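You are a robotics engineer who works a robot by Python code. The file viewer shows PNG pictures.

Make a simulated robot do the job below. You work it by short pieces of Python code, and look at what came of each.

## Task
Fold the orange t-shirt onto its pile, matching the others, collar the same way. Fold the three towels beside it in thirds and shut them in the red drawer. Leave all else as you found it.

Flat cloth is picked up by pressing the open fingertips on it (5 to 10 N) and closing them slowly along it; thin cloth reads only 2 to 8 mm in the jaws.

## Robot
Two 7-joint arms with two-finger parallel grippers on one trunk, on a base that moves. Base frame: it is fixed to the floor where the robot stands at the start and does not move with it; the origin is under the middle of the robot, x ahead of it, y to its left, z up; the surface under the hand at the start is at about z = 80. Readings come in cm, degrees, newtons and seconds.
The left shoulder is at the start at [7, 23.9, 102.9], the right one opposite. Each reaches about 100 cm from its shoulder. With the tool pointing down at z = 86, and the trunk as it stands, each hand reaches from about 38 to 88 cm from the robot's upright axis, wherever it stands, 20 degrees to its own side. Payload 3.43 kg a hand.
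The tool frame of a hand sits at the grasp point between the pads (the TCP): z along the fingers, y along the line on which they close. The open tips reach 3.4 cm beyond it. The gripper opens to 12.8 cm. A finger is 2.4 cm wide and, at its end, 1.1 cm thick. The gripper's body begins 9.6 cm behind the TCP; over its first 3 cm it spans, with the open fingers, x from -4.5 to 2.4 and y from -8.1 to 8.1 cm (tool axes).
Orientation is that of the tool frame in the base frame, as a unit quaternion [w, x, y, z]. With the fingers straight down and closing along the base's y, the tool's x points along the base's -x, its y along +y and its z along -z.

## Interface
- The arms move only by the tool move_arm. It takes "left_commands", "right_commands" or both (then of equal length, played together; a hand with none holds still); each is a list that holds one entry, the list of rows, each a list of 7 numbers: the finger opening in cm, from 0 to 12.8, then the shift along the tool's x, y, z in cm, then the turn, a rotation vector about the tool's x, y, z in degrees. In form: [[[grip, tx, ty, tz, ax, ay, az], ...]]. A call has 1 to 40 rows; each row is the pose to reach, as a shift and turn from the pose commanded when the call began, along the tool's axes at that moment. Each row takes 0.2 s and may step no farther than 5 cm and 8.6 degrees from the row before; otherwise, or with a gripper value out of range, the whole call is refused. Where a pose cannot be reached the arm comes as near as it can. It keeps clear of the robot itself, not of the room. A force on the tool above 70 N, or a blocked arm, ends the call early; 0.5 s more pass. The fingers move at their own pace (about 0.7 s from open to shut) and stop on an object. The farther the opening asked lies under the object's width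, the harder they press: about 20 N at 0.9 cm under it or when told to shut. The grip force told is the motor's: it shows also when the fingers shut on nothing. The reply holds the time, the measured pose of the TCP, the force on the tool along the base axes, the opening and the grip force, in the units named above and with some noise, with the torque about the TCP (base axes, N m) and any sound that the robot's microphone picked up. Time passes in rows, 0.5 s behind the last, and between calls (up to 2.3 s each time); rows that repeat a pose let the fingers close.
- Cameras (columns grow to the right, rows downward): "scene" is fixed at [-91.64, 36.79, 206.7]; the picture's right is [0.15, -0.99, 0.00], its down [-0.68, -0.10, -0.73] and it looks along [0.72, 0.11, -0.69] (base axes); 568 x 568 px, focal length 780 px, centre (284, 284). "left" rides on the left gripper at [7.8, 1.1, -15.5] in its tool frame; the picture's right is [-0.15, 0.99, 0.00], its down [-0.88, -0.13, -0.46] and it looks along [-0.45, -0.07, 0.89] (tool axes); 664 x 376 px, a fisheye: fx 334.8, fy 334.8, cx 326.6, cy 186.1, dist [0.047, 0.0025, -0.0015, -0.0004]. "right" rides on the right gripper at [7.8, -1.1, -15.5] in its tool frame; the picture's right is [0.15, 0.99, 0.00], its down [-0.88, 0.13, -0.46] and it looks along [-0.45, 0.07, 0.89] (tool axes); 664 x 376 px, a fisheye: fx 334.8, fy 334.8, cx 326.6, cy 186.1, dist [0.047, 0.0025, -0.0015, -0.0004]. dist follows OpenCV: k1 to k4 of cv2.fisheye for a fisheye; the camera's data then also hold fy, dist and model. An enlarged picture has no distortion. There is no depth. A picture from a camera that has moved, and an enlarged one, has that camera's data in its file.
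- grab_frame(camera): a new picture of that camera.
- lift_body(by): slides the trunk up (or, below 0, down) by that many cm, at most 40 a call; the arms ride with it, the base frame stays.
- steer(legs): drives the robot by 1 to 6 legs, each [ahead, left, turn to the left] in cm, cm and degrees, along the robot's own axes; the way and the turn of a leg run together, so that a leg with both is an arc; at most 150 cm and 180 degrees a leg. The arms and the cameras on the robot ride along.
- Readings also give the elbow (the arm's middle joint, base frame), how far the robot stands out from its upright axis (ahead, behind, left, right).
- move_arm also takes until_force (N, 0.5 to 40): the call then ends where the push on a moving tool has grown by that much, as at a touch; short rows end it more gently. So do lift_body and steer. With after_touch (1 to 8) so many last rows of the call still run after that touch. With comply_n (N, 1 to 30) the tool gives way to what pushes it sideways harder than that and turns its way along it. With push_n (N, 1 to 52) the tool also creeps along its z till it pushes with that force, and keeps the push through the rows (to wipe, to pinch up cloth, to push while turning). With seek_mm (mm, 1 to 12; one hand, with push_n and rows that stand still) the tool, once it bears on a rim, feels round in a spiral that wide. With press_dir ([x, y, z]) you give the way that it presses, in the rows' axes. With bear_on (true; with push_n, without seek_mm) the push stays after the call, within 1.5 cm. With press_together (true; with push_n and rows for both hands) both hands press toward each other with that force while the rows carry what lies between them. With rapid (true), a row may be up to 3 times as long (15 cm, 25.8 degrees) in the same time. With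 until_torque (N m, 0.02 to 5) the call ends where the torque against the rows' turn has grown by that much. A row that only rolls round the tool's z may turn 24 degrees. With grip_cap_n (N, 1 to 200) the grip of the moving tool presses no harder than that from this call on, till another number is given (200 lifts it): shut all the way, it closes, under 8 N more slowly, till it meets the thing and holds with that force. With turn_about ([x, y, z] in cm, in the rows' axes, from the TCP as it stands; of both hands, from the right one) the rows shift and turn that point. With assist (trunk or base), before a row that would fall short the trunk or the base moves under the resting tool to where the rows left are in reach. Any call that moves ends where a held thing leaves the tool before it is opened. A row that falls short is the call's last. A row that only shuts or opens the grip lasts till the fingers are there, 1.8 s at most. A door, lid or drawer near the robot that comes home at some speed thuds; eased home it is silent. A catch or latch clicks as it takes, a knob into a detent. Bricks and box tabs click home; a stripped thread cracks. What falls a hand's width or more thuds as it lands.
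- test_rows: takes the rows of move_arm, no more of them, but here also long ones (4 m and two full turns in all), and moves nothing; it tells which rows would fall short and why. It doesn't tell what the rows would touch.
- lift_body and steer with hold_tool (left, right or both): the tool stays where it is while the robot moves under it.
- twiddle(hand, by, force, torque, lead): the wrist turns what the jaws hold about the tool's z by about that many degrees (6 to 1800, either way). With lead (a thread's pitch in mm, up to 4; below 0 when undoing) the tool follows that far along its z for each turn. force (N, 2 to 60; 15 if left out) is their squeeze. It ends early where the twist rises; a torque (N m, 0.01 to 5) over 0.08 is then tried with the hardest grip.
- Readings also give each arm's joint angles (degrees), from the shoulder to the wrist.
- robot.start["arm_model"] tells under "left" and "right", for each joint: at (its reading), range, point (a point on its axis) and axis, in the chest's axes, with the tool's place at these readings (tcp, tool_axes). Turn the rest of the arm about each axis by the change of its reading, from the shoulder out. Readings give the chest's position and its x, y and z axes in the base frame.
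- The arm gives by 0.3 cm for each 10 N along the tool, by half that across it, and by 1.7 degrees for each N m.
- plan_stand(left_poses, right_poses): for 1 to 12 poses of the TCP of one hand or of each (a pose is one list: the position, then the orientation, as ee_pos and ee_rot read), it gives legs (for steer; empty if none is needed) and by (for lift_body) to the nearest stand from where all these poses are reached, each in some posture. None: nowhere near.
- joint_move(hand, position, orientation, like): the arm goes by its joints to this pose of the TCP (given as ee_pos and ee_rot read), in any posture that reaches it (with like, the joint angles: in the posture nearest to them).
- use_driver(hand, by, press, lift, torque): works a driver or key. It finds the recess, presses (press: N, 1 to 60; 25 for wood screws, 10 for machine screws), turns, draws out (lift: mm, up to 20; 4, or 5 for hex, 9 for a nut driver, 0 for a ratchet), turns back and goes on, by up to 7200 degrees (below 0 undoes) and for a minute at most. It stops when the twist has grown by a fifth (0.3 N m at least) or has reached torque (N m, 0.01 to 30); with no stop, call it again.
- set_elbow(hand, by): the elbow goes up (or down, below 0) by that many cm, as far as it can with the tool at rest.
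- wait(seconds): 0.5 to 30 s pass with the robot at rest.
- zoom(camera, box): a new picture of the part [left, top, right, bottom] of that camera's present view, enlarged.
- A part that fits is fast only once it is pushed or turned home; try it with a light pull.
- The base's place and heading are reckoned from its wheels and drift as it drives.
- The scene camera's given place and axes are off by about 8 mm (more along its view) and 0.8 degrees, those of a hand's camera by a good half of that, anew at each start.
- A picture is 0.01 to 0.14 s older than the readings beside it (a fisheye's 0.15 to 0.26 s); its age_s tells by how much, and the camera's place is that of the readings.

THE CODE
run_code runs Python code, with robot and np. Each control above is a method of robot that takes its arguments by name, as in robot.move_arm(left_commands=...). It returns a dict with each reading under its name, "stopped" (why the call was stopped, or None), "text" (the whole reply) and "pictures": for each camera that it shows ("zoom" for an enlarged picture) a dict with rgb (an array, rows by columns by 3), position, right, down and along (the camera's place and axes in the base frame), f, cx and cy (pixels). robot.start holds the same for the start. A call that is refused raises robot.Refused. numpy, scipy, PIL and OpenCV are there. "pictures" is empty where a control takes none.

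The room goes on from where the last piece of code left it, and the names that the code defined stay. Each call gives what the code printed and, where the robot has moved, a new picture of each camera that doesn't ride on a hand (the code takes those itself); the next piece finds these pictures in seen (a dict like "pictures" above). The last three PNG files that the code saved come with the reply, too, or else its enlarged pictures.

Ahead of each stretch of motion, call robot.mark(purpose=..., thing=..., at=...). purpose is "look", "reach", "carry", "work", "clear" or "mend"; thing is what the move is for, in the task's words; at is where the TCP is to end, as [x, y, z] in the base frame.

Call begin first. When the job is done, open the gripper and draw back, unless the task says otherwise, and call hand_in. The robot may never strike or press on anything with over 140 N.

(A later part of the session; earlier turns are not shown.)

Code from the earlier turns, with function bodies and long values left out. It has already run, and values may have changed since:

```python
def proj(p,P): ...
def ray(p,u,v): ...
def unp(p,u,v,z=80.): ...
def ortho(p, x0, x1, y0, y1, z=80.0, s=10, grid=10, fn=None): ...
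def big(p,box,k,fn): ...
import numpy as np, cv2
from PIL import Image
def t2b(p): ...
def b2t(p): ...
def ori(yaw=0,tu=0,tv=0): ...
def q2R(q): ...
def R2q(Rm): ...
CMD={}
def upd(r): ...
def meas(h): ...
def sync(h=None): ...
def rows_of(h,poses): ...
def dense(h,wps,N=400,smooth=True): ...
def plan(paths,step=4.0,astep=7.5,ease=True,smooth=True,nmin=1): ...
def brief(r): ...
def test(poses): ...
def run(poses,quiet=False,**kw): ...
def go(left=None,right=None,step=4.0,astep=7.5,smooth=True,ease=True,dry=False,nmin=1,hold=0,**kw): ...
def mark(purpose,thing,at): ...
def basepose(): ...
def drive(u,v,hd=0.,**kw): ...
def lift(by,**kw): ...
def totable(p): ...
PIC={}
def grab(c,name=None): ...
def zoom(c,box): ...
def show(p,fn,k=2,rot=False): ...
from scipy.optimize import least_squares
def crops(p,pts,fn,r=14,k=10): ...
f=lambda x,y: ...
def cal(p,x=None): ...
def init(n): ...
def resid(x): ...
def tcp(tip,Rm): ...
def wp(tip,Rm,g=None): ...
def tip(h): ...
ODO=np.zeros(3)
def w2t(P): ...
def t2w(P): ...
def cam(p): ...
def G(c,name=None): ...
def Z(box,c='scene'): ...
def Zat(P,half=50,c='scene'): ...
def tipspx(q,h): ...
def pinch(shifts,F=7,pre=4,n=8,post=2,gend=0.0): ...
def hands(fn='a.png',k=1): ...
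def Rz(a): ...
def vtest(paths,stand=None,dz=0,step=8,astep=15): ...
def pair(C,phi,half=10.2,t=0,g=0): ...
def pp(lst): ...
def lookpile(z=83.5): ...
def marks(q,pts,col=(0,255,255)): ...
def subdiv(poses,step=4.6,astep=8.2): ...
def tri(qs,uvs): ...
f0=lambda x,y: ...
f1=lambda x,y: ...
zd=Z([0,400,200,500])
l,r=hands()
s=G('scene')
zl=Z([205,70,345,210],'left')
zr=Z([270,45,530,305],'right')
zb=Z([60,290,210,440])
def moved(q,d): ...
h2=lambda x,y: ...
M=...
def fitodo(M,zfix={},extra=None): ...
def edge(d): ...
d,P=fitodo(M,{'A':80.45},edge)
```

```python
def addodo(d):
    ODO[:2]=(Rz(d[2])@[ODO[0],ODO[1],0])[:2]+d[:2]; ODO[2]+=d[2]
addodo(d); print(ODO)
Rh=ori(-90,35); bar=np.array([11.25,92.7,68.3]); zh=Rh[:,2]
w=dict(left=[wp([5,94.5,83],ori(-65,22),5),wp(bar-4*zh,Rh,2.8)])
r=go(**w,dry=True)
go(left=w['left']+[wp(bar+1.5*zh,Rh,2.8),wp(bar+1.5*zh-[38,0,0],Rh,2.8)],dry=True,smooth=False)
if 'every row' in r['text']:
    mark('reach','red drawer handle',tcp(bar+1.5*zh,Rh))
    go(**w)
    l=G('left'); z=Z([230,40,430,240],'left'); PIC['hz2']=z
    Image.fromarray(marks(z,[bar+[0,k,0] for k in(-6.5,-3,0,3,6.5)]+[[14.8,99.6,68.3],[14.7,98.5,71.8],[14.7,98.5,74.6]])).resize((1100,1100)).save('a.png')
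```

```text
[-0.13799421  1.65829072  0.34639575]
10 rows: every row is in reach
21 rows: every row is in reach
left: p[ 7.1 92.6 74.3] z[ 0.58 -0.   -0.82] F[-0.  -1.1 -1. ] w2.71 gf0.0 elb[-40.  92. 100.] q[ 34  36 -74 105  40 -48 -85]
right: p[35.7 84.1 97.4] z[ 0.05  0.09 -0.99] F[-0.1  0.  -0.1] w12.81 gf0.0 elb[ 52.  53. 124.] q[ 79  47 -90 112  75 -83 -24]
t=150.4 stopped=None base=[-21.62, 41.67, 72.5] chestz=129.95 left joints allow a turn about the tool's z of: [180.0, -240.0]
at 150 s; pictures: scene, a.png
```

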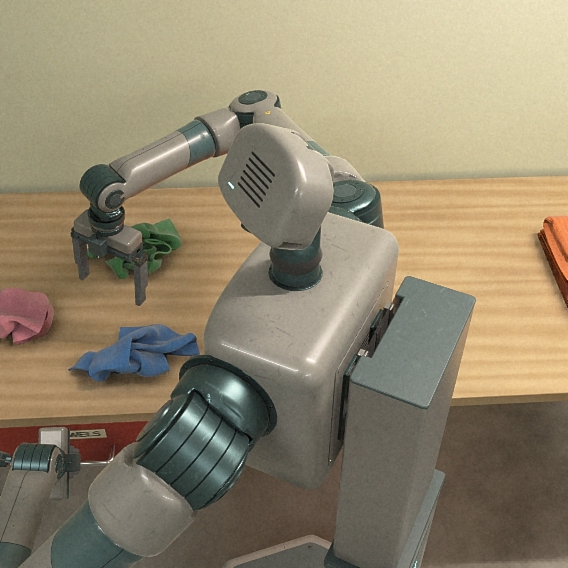

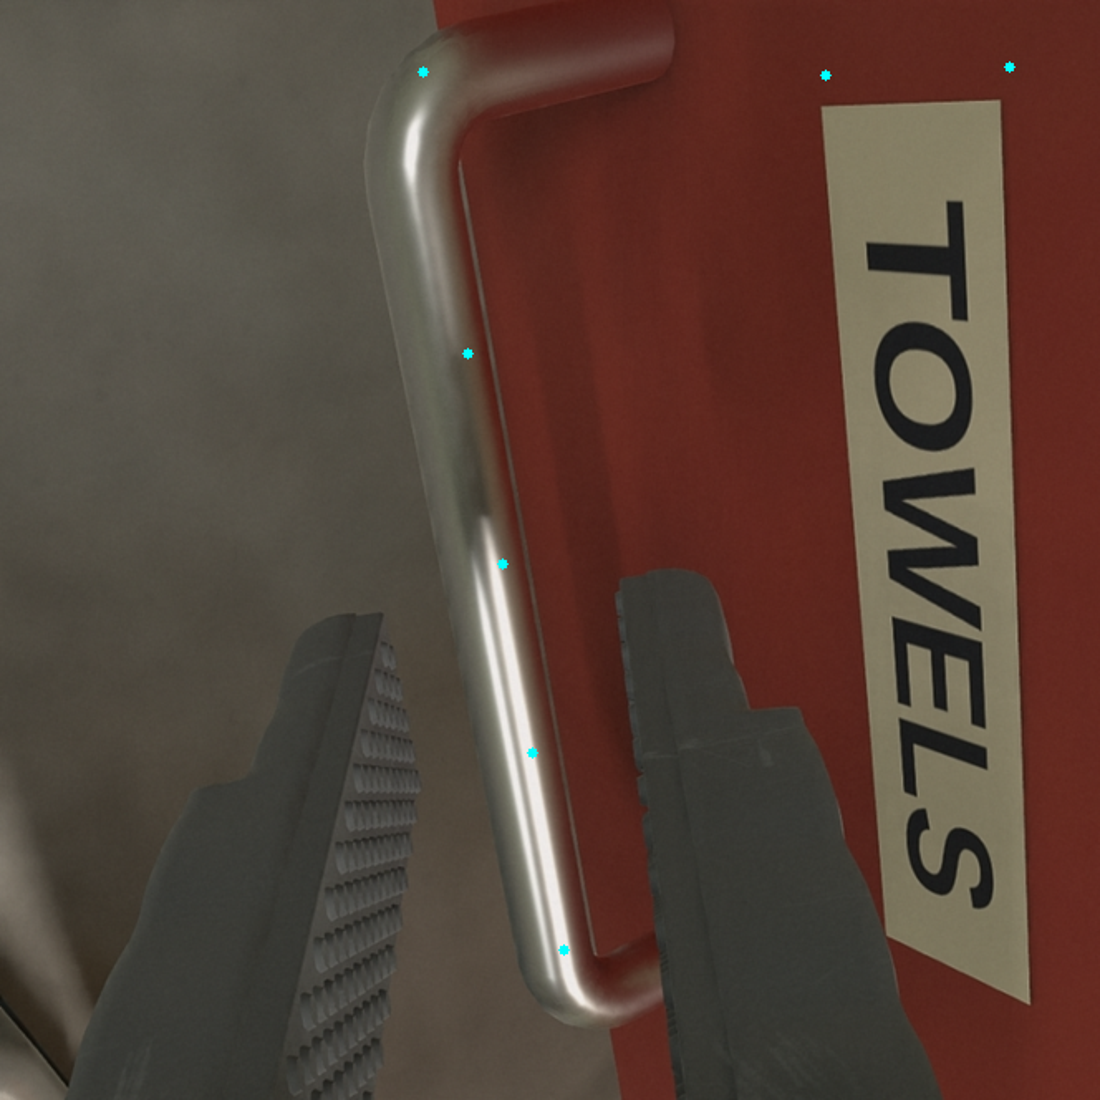

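```python
bar=bar+[-0.2,0,-0.15]
go(left=[wp(bar+1.6*zh,Rh,2.8)],step=2,quiet=True)
p,Rm=CMD['left']; run({'left':[(p,Rm,0)]*3})
mark('work','red drawer: pull open',p+[-18,0,0])
go(left=[(p+[-18,-0.1,0],Rm,0)],step=1.8,comply_n=10)
l,r=hands()
```

```text
left: p[ 9.9 92.6 69.4] z[ 0.57 -0.   -0.82] F[-2.7 -2.2 -0.7] w1.2 gf20.1 elb[-36.  91.  98.] q[ 34  30 -75  94  40 -43 -87]
right: p[35.7 84.1 97.4] z[ 0.05  0.09 -0.99] F[-0.3 -0.3  0.2] w12.81 gf0.1 elb[ 52.  53. 124.] q[ 79  47 -90 112  75 -83 -24]
t=152.7 stopped=None base=[-21.62, 41.66, 72.5] chestz=129.95 left joints allow a turn about the tool's z of: [190.0, -220.0]
left: p[-7.2 92.3 69.4] z[ 0.58 -0.01 -0.81] F[13.8 -4.1 -2. ] w1.2 gf19.7 elb[-51.  90. 104.] q[ 27  51 -76 107  41 -31 -90]
right: p[35.8 84.1 97.3] z[ 0.05  0.09 -0.99] F[-0.4  0.3 -0.3] w12.81 gf0.0 elb[ 52.  53. 124.] q[ 79  47 -90 112  75 -83 -24]
t=155.7 stopped=None base=[-21.61, 41.67, 72.5] chestz=129.95 left joints allow a turn about the tool's z of: [180.0, -340.0]
at 156 s; pictures: scene, a.png
```

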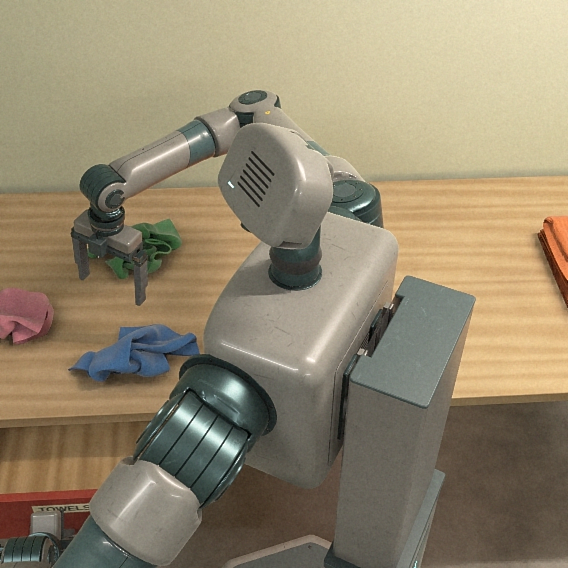

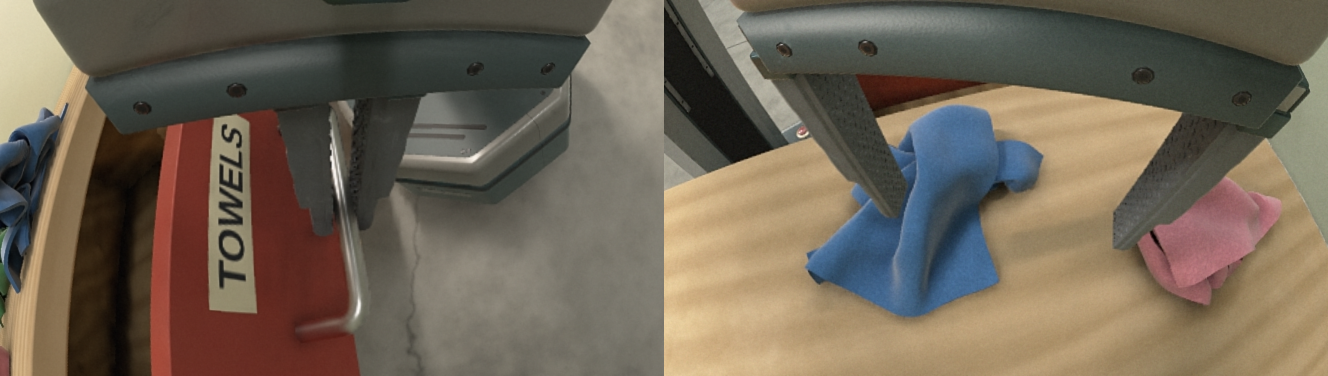

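```python
for z in(62,64): print([unp(l,663-x,375-y,z=z).round(1) for x,y in((128,185),(113,280),(120,370))])
z=Z([440,0,664,300],'left'); im=(255*(z['rgb']/255.)**0.6).astype(np.uint8); Image.fromarray(im[::-1,::-1]).resize((1000,1000)).save('a.png')
show(Z([0,400,168,568]),'b.png',1.5)
```

```text
[array([48. , 65.6, 62. ]), array([49.6, 85.3, 62. ]), array([ 43.8, 101.7,  62. ])]
[array([41.9, 68.9, 64. ]), array([43.4, 86.7, 64. ]), array([ 38.2, 101.5,  64. ])]
at 156 s; pictures: a.png, b.png
```

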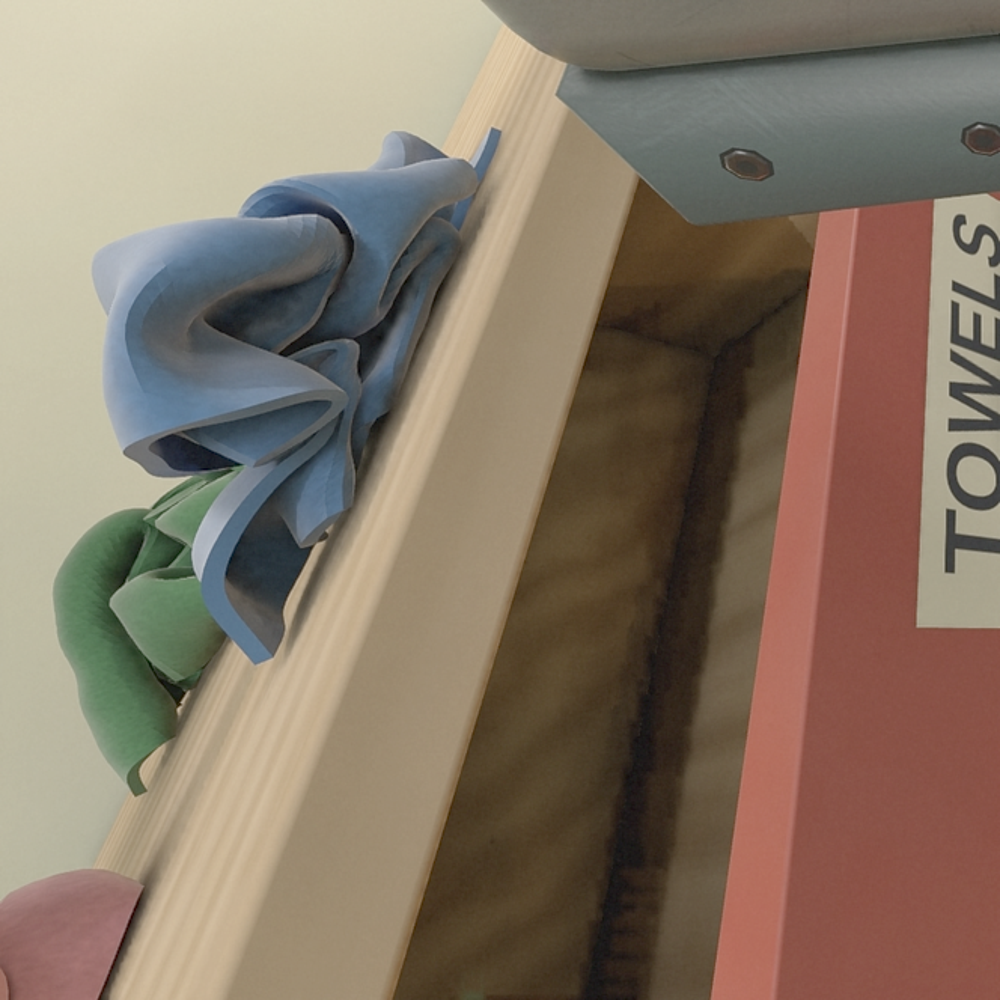

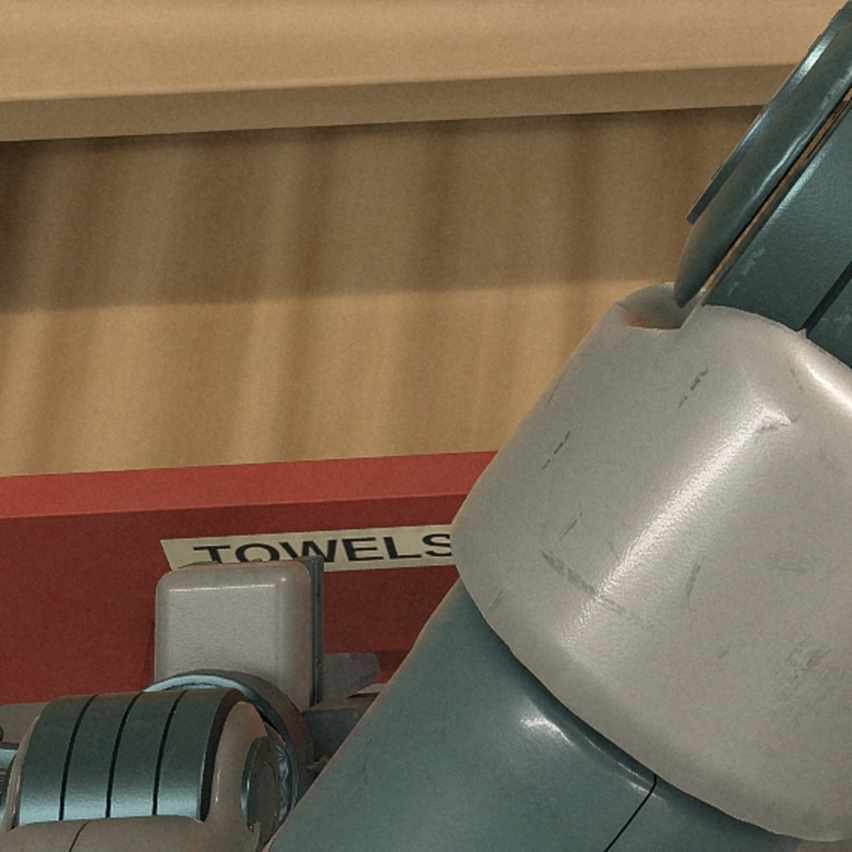

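```python
p,Rm=CMD['left']
w=dict(left=[(p+[-19,-0.15,0],Rm,0)])
r=go(**w,dry=True)
mark('work','red drawer: pull open',p+[-19,0,0])
r=go(**w,step=1.9,comply_n=10,until_force=13)
print(tip('left'))
```

```text
6 rows: every row is in reach
left: p[-25.4  92.3  69.8] z[ 0.6  -0.01 -0.8 ] F[ 5.1 -4.1  2.2] w1.2 gf20.7 elb[-61.  89. 115.] q[  30   71  -94  107   57   -7 -106]
right: p[35.5 84.2 97.4] z[ 0.05  0.09 -0.99] F[ 0.2 -0.7  0.1] w12.81 gf0.1 elb[ 52.  53. 124.] q[ 79  47 -90 112  75 -83 -24]
t=164.1 stopped=stopped in row 12 (left hand): the force on the tool changed by as much as was asked; the commanded pose now lies on the row's line, as far along as the tool got base=[-21.66, 41.67, 72.6] chestz=129.97 left joints allow a turn about the tool's z of: [210.0, -360.0] | stopped in row 12 (left hand): the force on the tool changed by as much as was asked; the commanded pose now lies on the row's line, as far along as the tool got
[-23.36510679  92.23180864  67.06410188]
at 164 s; pictures: scene
```

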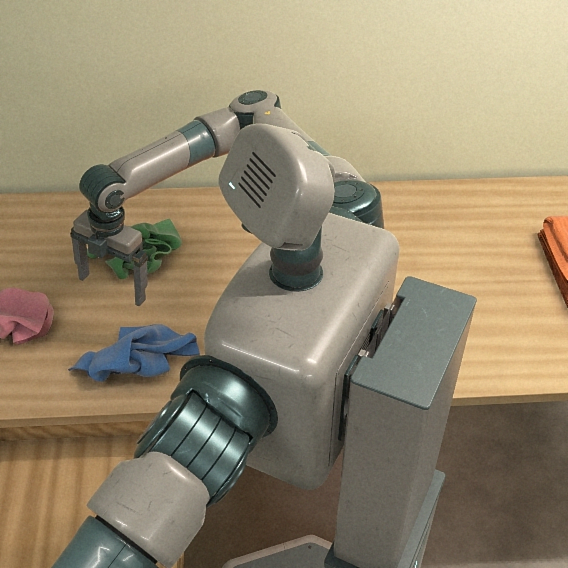

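```python
p,Rm=CMD['left']; HANDLE_OPEN=(p.copy(),Rm.copy())
mark('clear','red drawer handle',p-5*Rm[:,2])
run({'left':[(p,Rm,2.8)]*2+[(p-1.5*Rm[:,2],Rm,2.8),(p-4.5*Rm[:,2],Rm,3)]},quiet=True)
RA=ori(-90,0)
w=dict(left=[wp([-27,93,82],ori(-75,28),4),wp([-20,95,94],ori(-35,25),5),wp([-10,96,100],ori(0,25),5)],
       right=[wp([36.5,84.5,94],ori(190),9),wp([36.5,84,92],ori(230),6),wp([36.3,83.4,88.5],RA,3.8)])
r=go(**w,dry=True)
if 'every row' in r['text']:
    mark('reach','blue towel',[36.3,83.4,92])
    go(**w)
    l,r=hands()
    ortho(l,-30,40,55,135,z=64,s=10,grid=5,fn='b.png')
    z=Z([200,30,460,290],'right'); show(z,'c.png',1.5,True); PIC['bz2']=z
```

```text
17 rows: every row is in reach
left: p[-11.2  95.8 102.9] z[ 0.41 -0.   -0.91] F[-0.2 -0.9 -0.9] w4.97 gf0.1 elb[-55.  97. 122.] q[ 62  66 -67 138  76 -72   8]
right: p[36.3 83.3 91.9] z[-0.   -0.01 -1.  ] F[-0.  -0.5  0.4] w3.93 gf0.2 elb[ 51.  54. 124.] q[  79   45  -97  106   78  -78 -146]
t=171.3 stopped=None base=[-21.67, 41.67, 72.6] chestz=130.04 left joints allow a turn about the tool's z of: [180.0, -160.0] | right joints allow a turn about the tool's z of: [320.0, -20.0]
at 171 s; pictures: scene, a.png, b.png, c.png
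```

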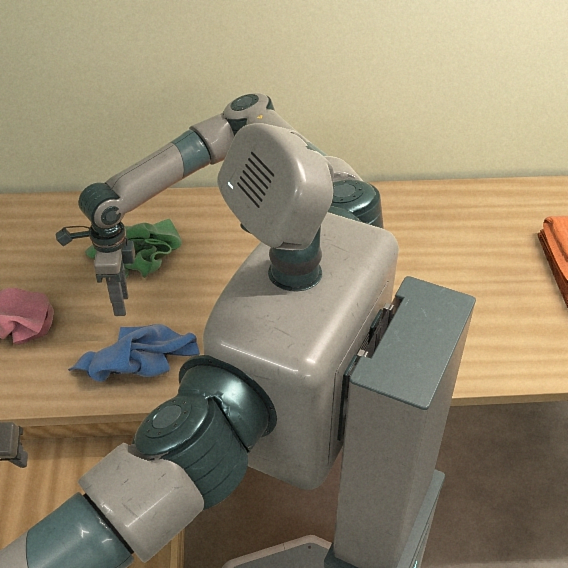

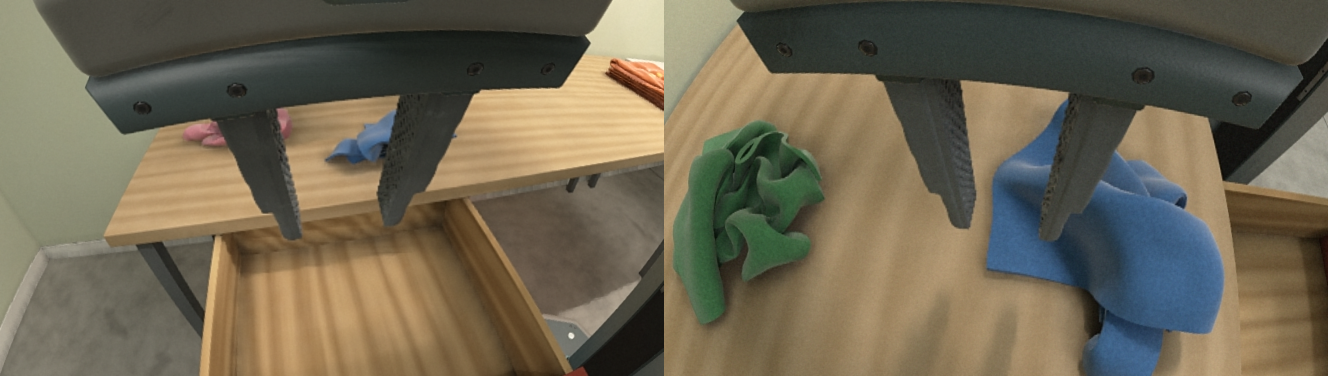

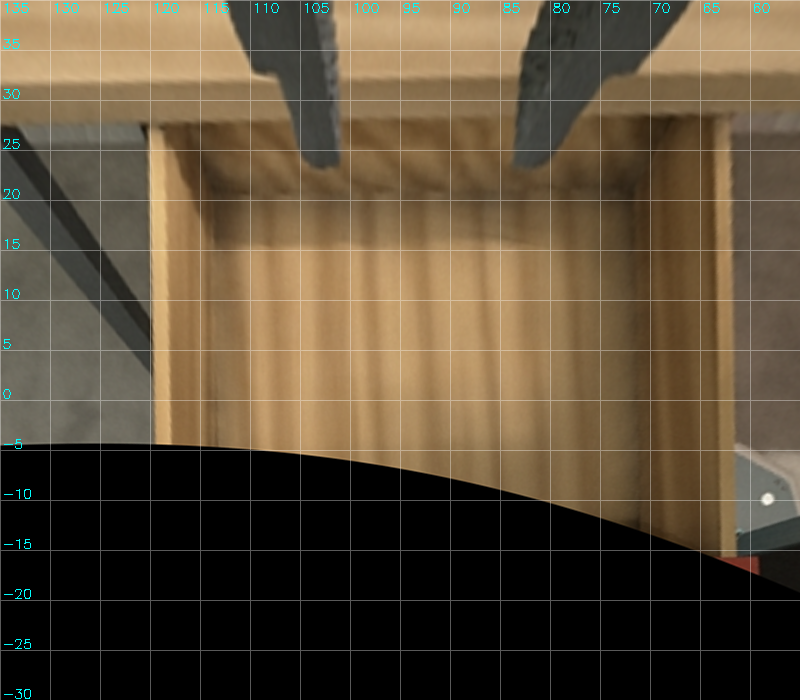

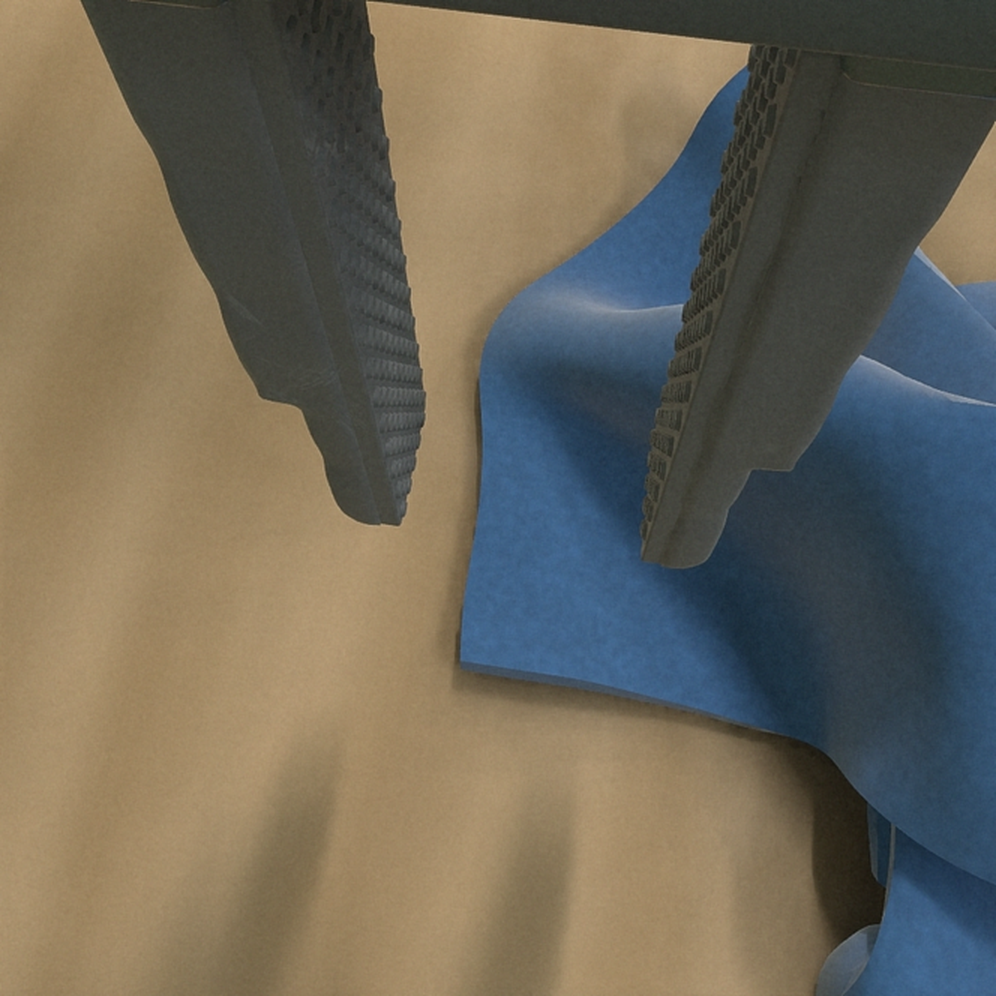

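```python
def unpu(p,u,v,U,ax=0):
    d=ray(p,u,v); return p['position']+(U-p['position'][ax])/d[ax]*d
zd2=moved(zd,d)
for q in((1100,603),(1075,393),(5,660)): print('front',unpu(zd2,*h2(*q),14.75).round(1))
r180=lambda x,y,k=1,n=664:(n-1-(x+.5)/k+.5,n-1-(y+.5)/k+.5)
print('A',tri([z,zr],[r180(461,662,1.5),(141,157)]), unp(z,*r180(461,662,1.5),z=80.6))
print('edge',[unp(z,*r180(x,y,1.5),z=80.7).round(1) for x,y in((475,520),(600,685))])
for zf in(61,62,63): print(zf,[unp(l,663-x,375-y,z=zf).round(1) for x,y in((240,254),(444,224),(234,370),(520,370))])
print('back wall (17.9 cm open) ',[unp(PIC_l,663-x,375-y,z=62).round(1) for x,y in()] if 0 else '')
zz=Z([120,60,480,260],'left'); show(zz,'a.png',1.6,True)
show(Z([0,380,188,568]),'b.png',1.5)
```

```text
front [14.8 69.  64.1]
front [14.8 69.  77.2]
front [ 14.8 110.3  63. ]
A (array([37.74659182, 84.69093814, 80.30297551]), np.float64(0.05206482503968479)) [37.67745343 84.73725125 80.6       ]
edge [array([37.9, 81.3, 80.7]), array([34.5, 84.8, 80.7])]
61 [array([ 23.7, 114.9,  61. ]), array([23.9, 69.4, 61. ]), array([ -2.5, 114.6,  61. ]), array([-11.7,  68.5,  61. ])]
62 [array([ 22.8, 114.6,  62. ]), array([23. , 69.9, 62. ]), array([ -2.9, 114.2,  62. ]), array([-11.9,  69. ,  62. ])]
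63 [array([ 21.9, 114.2,  63. ]), array([22.1, 70.5, 63. ]), array([ -3.3, 113.9,  63. ]), array([-12.2,  69.6,  63. ])]
back wall (17.9 cm open)
at 171 s; pictures: a.png, b.png
```

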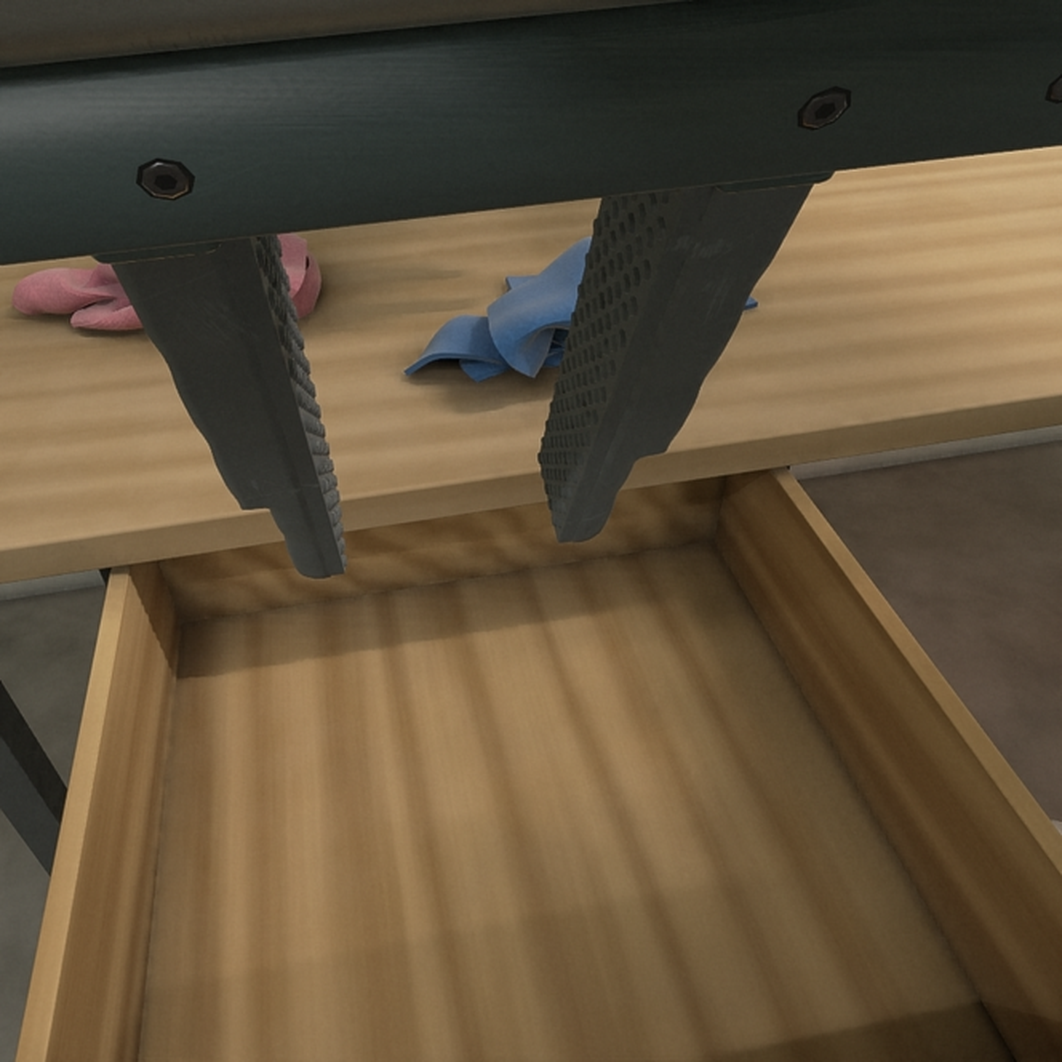

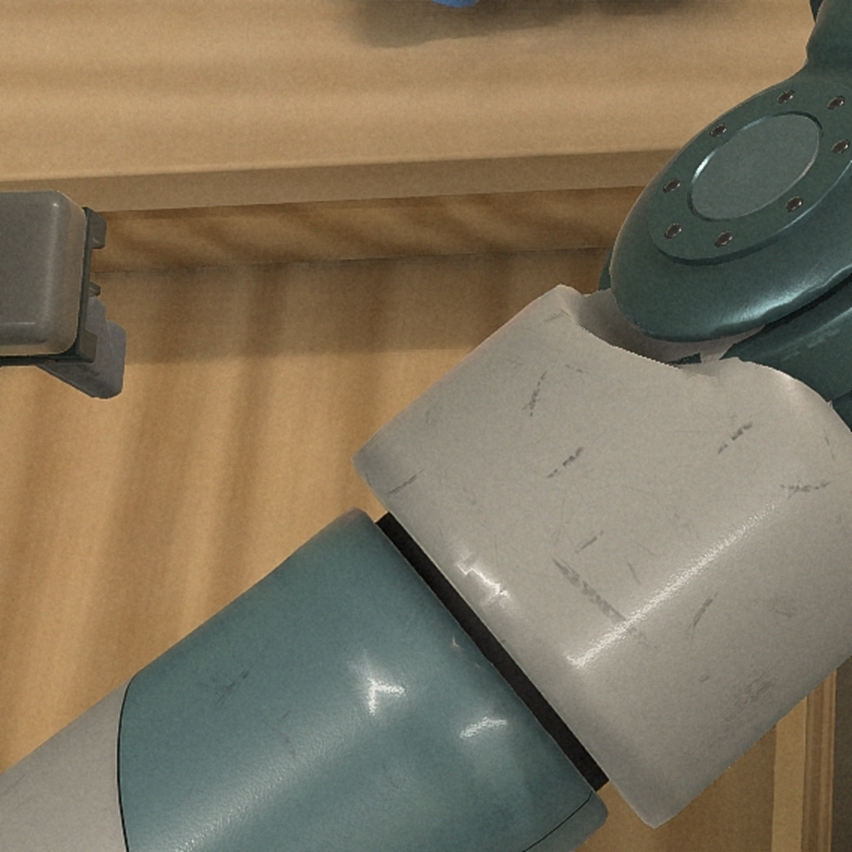

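```python
go(right=[wp([35.6,83.2,81.2],RA,3.6)],step=3,quiet=True)
mark('work','blue towel: pinch a corner',[34.2,83.2,83.7])
pinch({'right':[-1.3,0,0]},F=7,n=6,post=3)
print(tip('right'))
z=Z([250,60,410,220],'right'); show(z,'c.png',1.3,True)
```

```text
left: p[-11.3  95.8 102.8] z[ 0.41 -0.   -0.91] F[-0.2 -0.6 -1. ] w4.97 gf0.1 elb[-55.  97. 122.] q[ 62  66 -67 138  76 -72   8]
right: p[34.4 83.3 83.8] z[ 0.01  0.   -1.  ] F[ 2.2 -0.6  6.2] w0.92 gf19.9 elb[ 50.  55. 119.] q[  73   42 -100  102   71  -72 -144]
t=175.4 stopped=None base=[-21.67, 41.67, 72.6] chestz=129.96 right joints allow a turn about the tool's z of: [350.0, -30.0]
[34.45442267 83.25946971 80.44008847]
at 175 s; pictures: scene, c.png
```

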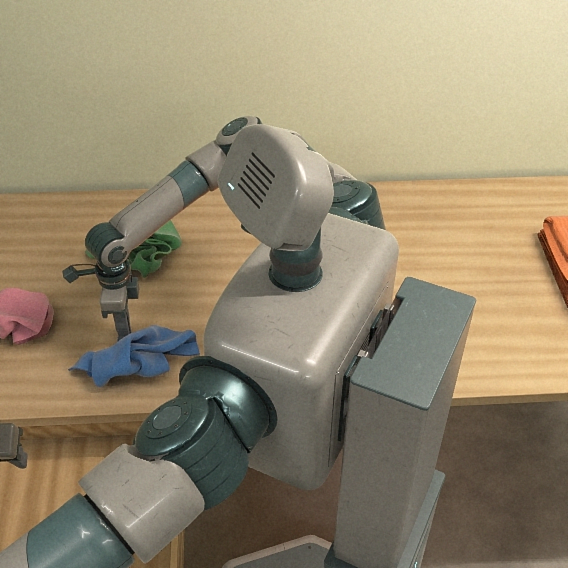

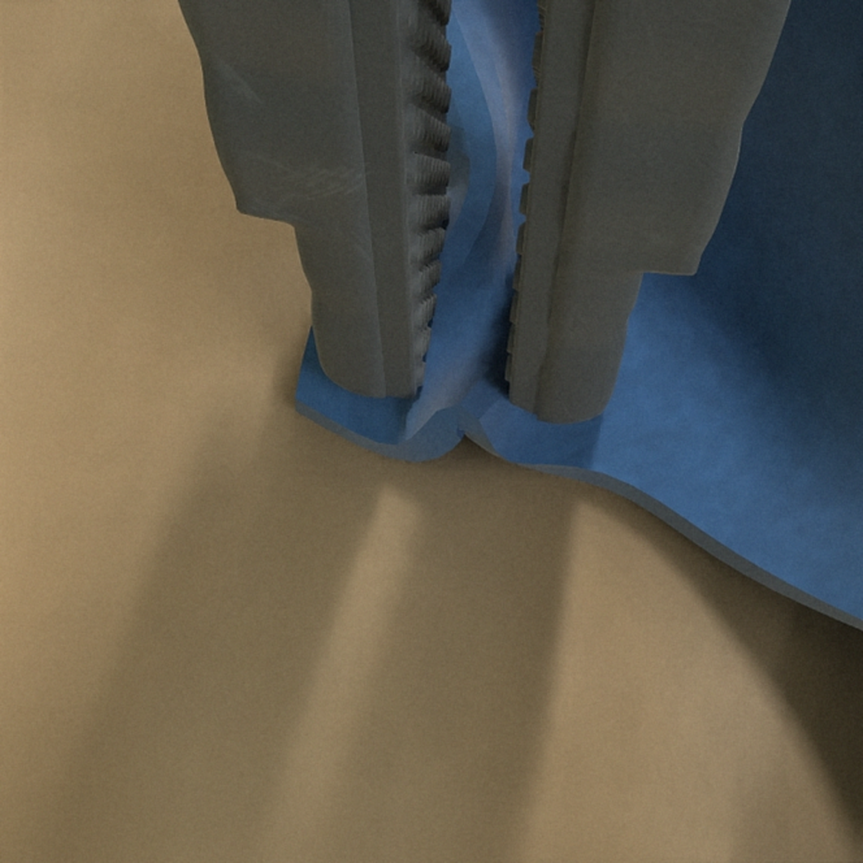

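```python
w=dict(right=[wp([33,83.3,92],RA,0),wp([27,84.5,113],ori(235),0),wp([20,87,130],ori(200,0,5),0),wp([16,88,133],ori(180,0,8),0)],
       left=[wp([-10,96,100.5],ori(0,30),5),wp([-10.5,96,102],ori(0,45),5),wp([-11,96,104],ori(0,60),5),wp([-11,96,104.5],ori(0,66),5)])
r=go(**w,dry=True)
if 'every row' in r['text']:
    mark('carry','blue towel: lift to hang',[16,88,136])
    go(**w,step=3.5)
    l,r=hands()
    zs=Zat([16,88,110],125); show(zs,'b.png',1.8)
    zl=Zat([16,88,103],150,'left'); show(zl,'c.png',1.5,True)
```

```text
18 rows: every row is in reach
left: p[-13.9  95.8 105.7] z[ 0.91 -0.01 -0.41] F[-0.5 -3.1 -1.2] w4.97 gf0.1 elb[-66.  87. 127.] q[ 40  88 -68 135 124 -12 -60]
right: p[ 16.2  87.4 136.1] z[-0.01  0.14 -0.99] F[ 0.3  0.5 -0.4] w0.35 gf19.9 elb[ 41.  62. 151.] q[121  25 -83 103 116 -97 -37]
t=181.0 stopped=None base=[-21.67, 41.67, 72.6] chestz=129.9 left joints allow a turn about the tool's z of: [110.0, -240.0] | right joints allow a turn about the tool's z of: [250.0, -140.0]
at 182 s; pictures: scene, a.png, b.png, c.png
```

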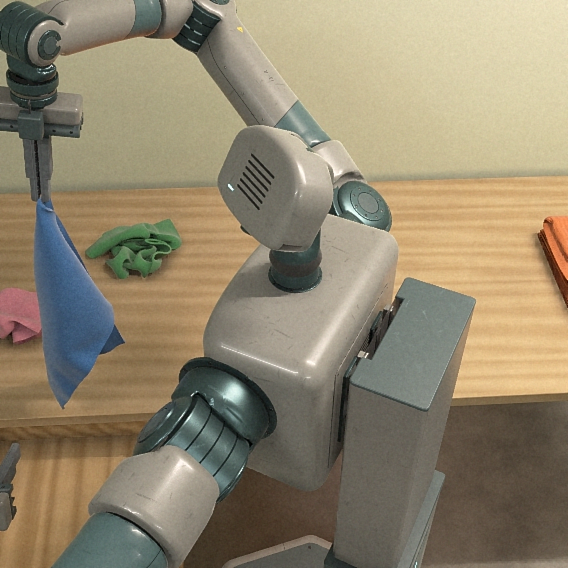

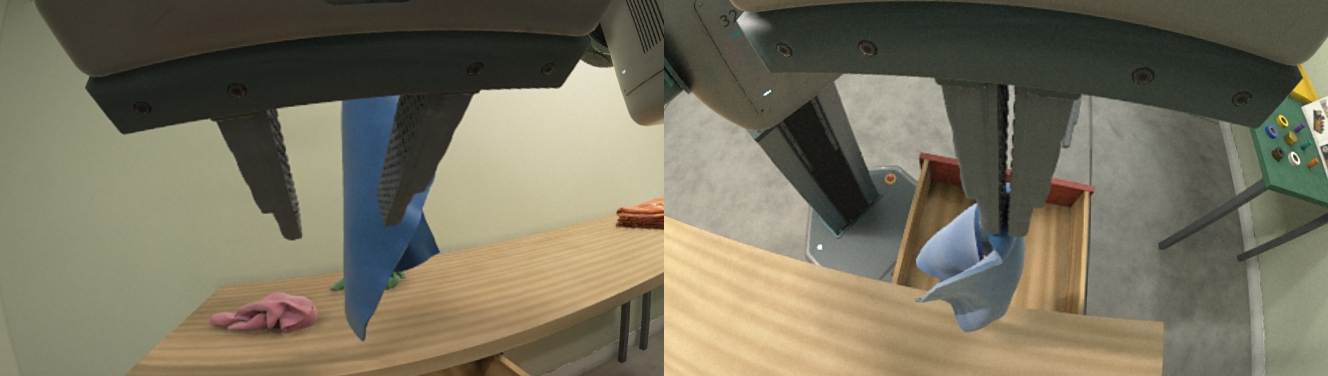

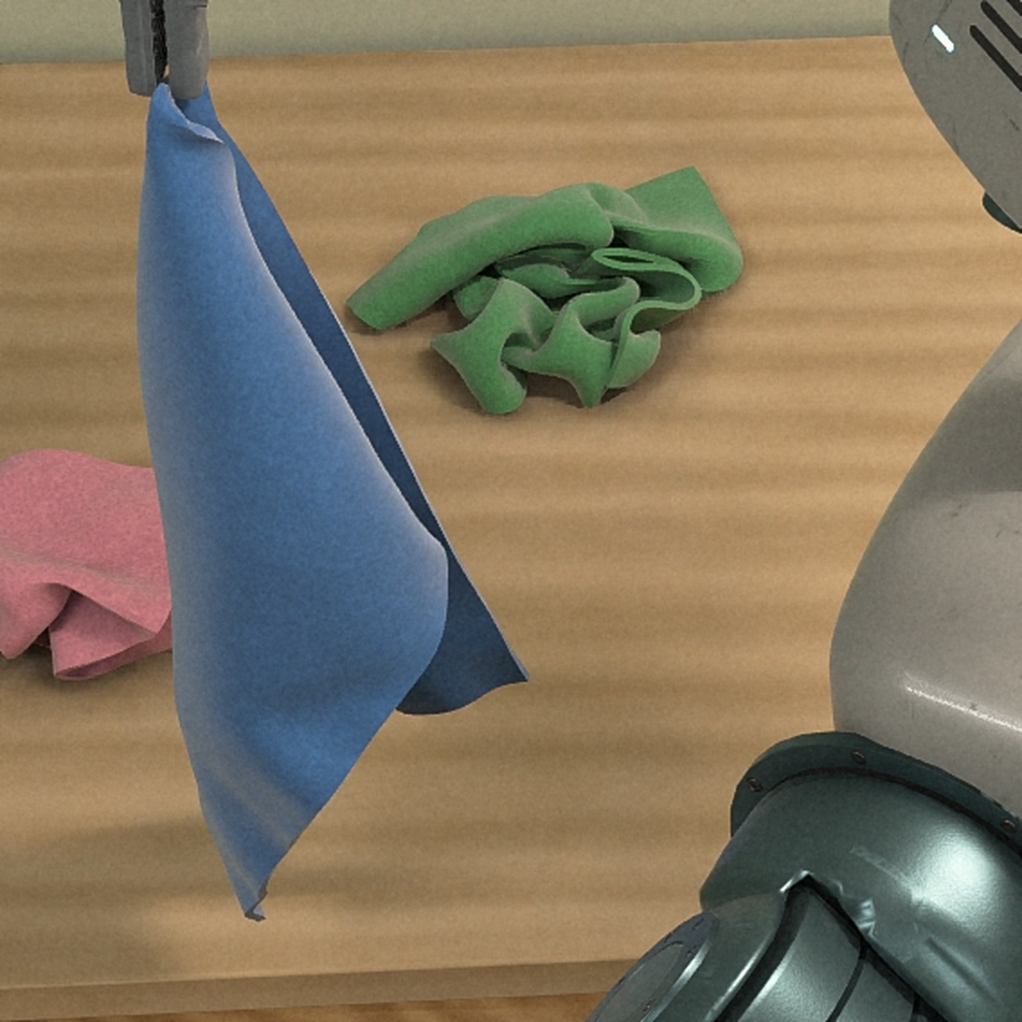

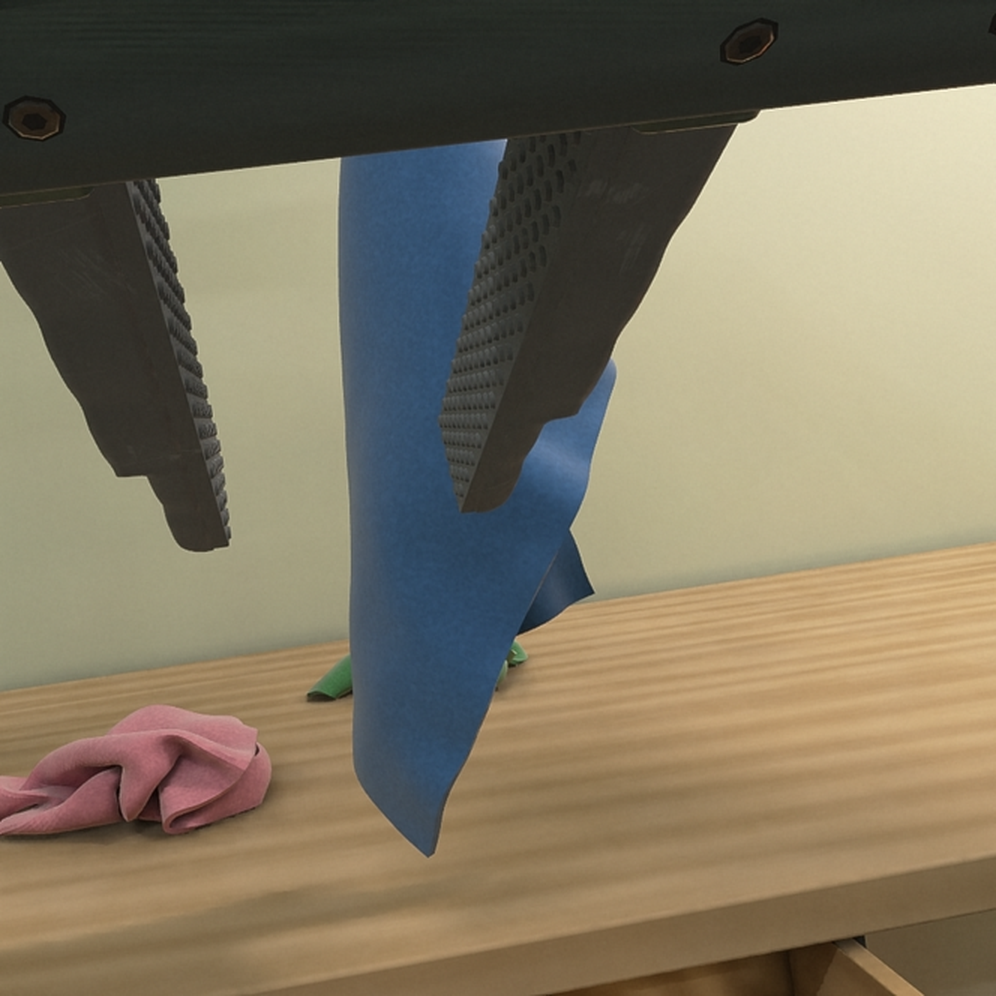

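```python
sk=lambda x,y,k:((x+.5)/k-.5,(y+.5)/k-.5)
T=tip('right'); print(T)
for n,a,b in(('D',(253,917),(432,855)),('C',(527,680),(594,594)),('bulge',(446,548),(615,366))):
    P,e=tri([zs,zl],[sk(*a,1.8),r180(*b,1.5)]); print(n,P.round(1),round(e,2),np.linalg.norm(P-T).round(1), proj(r,P).round(0))
zr=Z([290,30,450,190],'right'); show(zr,'a.png',1.6,True)
z2=Zat(T,25); show(z2,'b.png',1.2)
```

```text
[ 16.206272    87.86149054 132.71307021]
D [13.1 92.5 85.8] 0.46 47.2 [332.  82.]
C [20.2 79.9 94.9] 0.46 38.9 [409.  64.]
bulge [ 15.1  80.  107.8] 0.93 26.1 [408. 111.]
at 186 s; pictures: a.png, b.png
```

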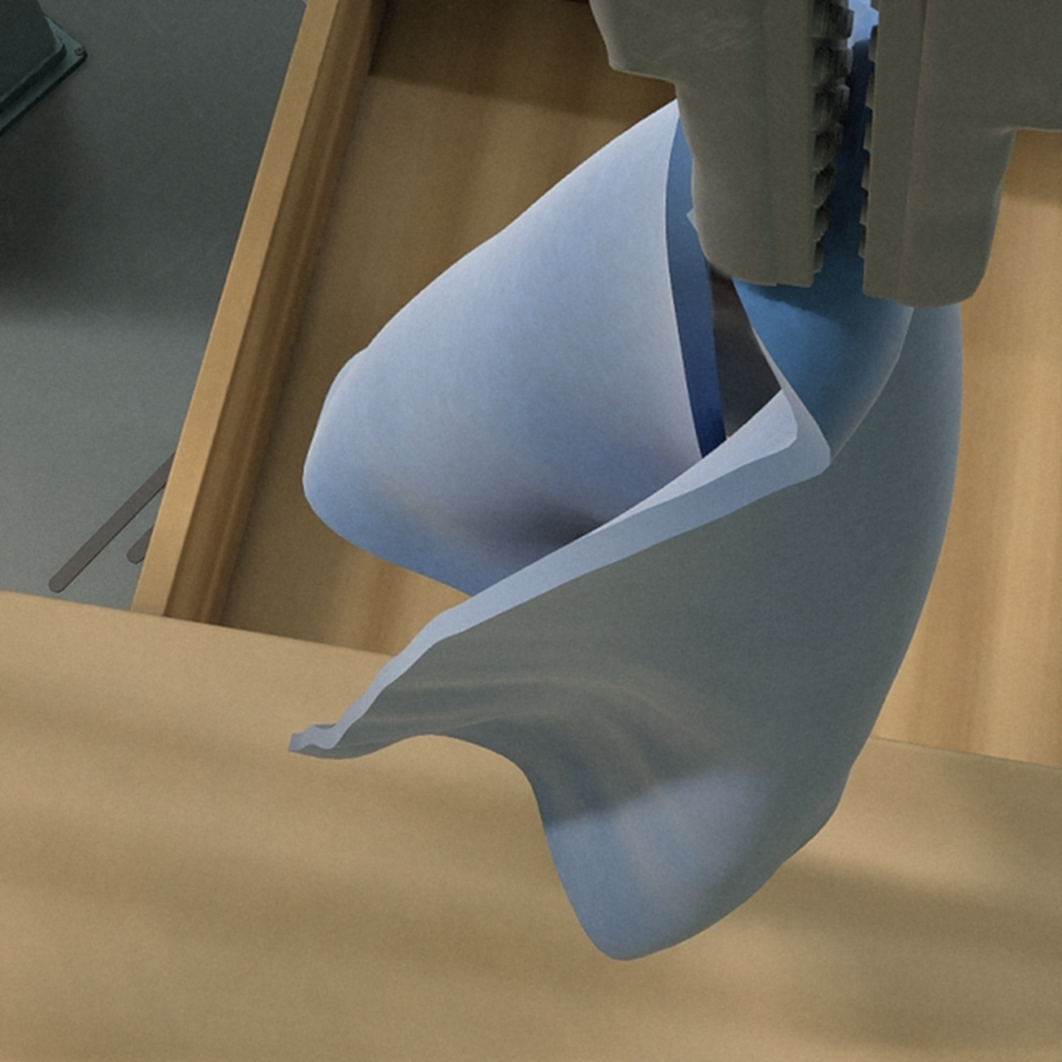

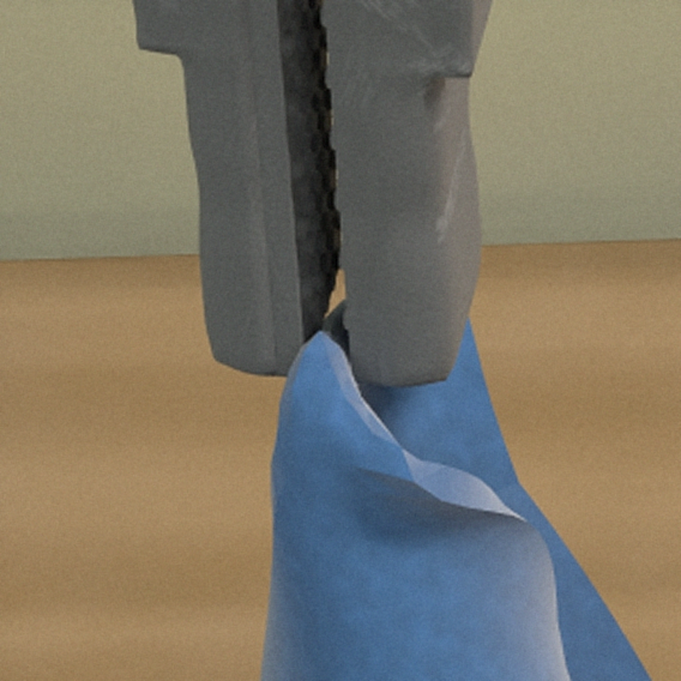

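```python
w=dict(right=[wp([17,89,134],ori(135,0,6),0),wp([18,90,135],ori(90,2,4),0)],
       left=[wp([-8,92,101],ori(0,75),5),wp([-4,87,98.5],ori(0,84),5)])
r=go(**w,dry=True)
def look3(P,hs=70,hl=110):
    zs=Zat(P,hs); zl=Zat(P,hl,'left'); zr=Zat(P,hl,'right')
    return zs,zl,zr
if 'every row' in r['text']:
    mark('reach','blue towel: second corner',[-7,87,99])
    go(**w,astep=6)
    robot.wait(seconds=0.5)
    zs,zl,zr=look3([10,86,99],80,110)
    show(zs,'a.png',1.5); show(zl,'b.png',1.5,True); show(zr,'c.png',1.5,True)
```

```text
14 rows: every row is in reach
left: p[-7.3 86.8 98.6] z[ 0.99 -0.01 -0.11] F[-0.7 -3.7 -0.4] w4.97 gf0.1 elb[-63.  80. 108.] q[ -9  62 -34 133 138  -8 -99]
right: p[ 18.1  89.6 138.1] z[ 0.03  0.07 -1.  ] F[ 0.  -0.9 -1.3] w0.32 gf19.9 elb[ 37.  61. 157.] q[ 132   21 -100   93  125  -92   41]
t=190.0 stopped=None base=[-21.67, 41.67, 72.6] chestz=130.0 left joints allow a turn about the tool's z of: [110.0, -290.0] | right joints allow a turn about the tool's z of: [160.0, -220.0]
at 191 s; pictures: scene, a.png, b.png, c.png
```

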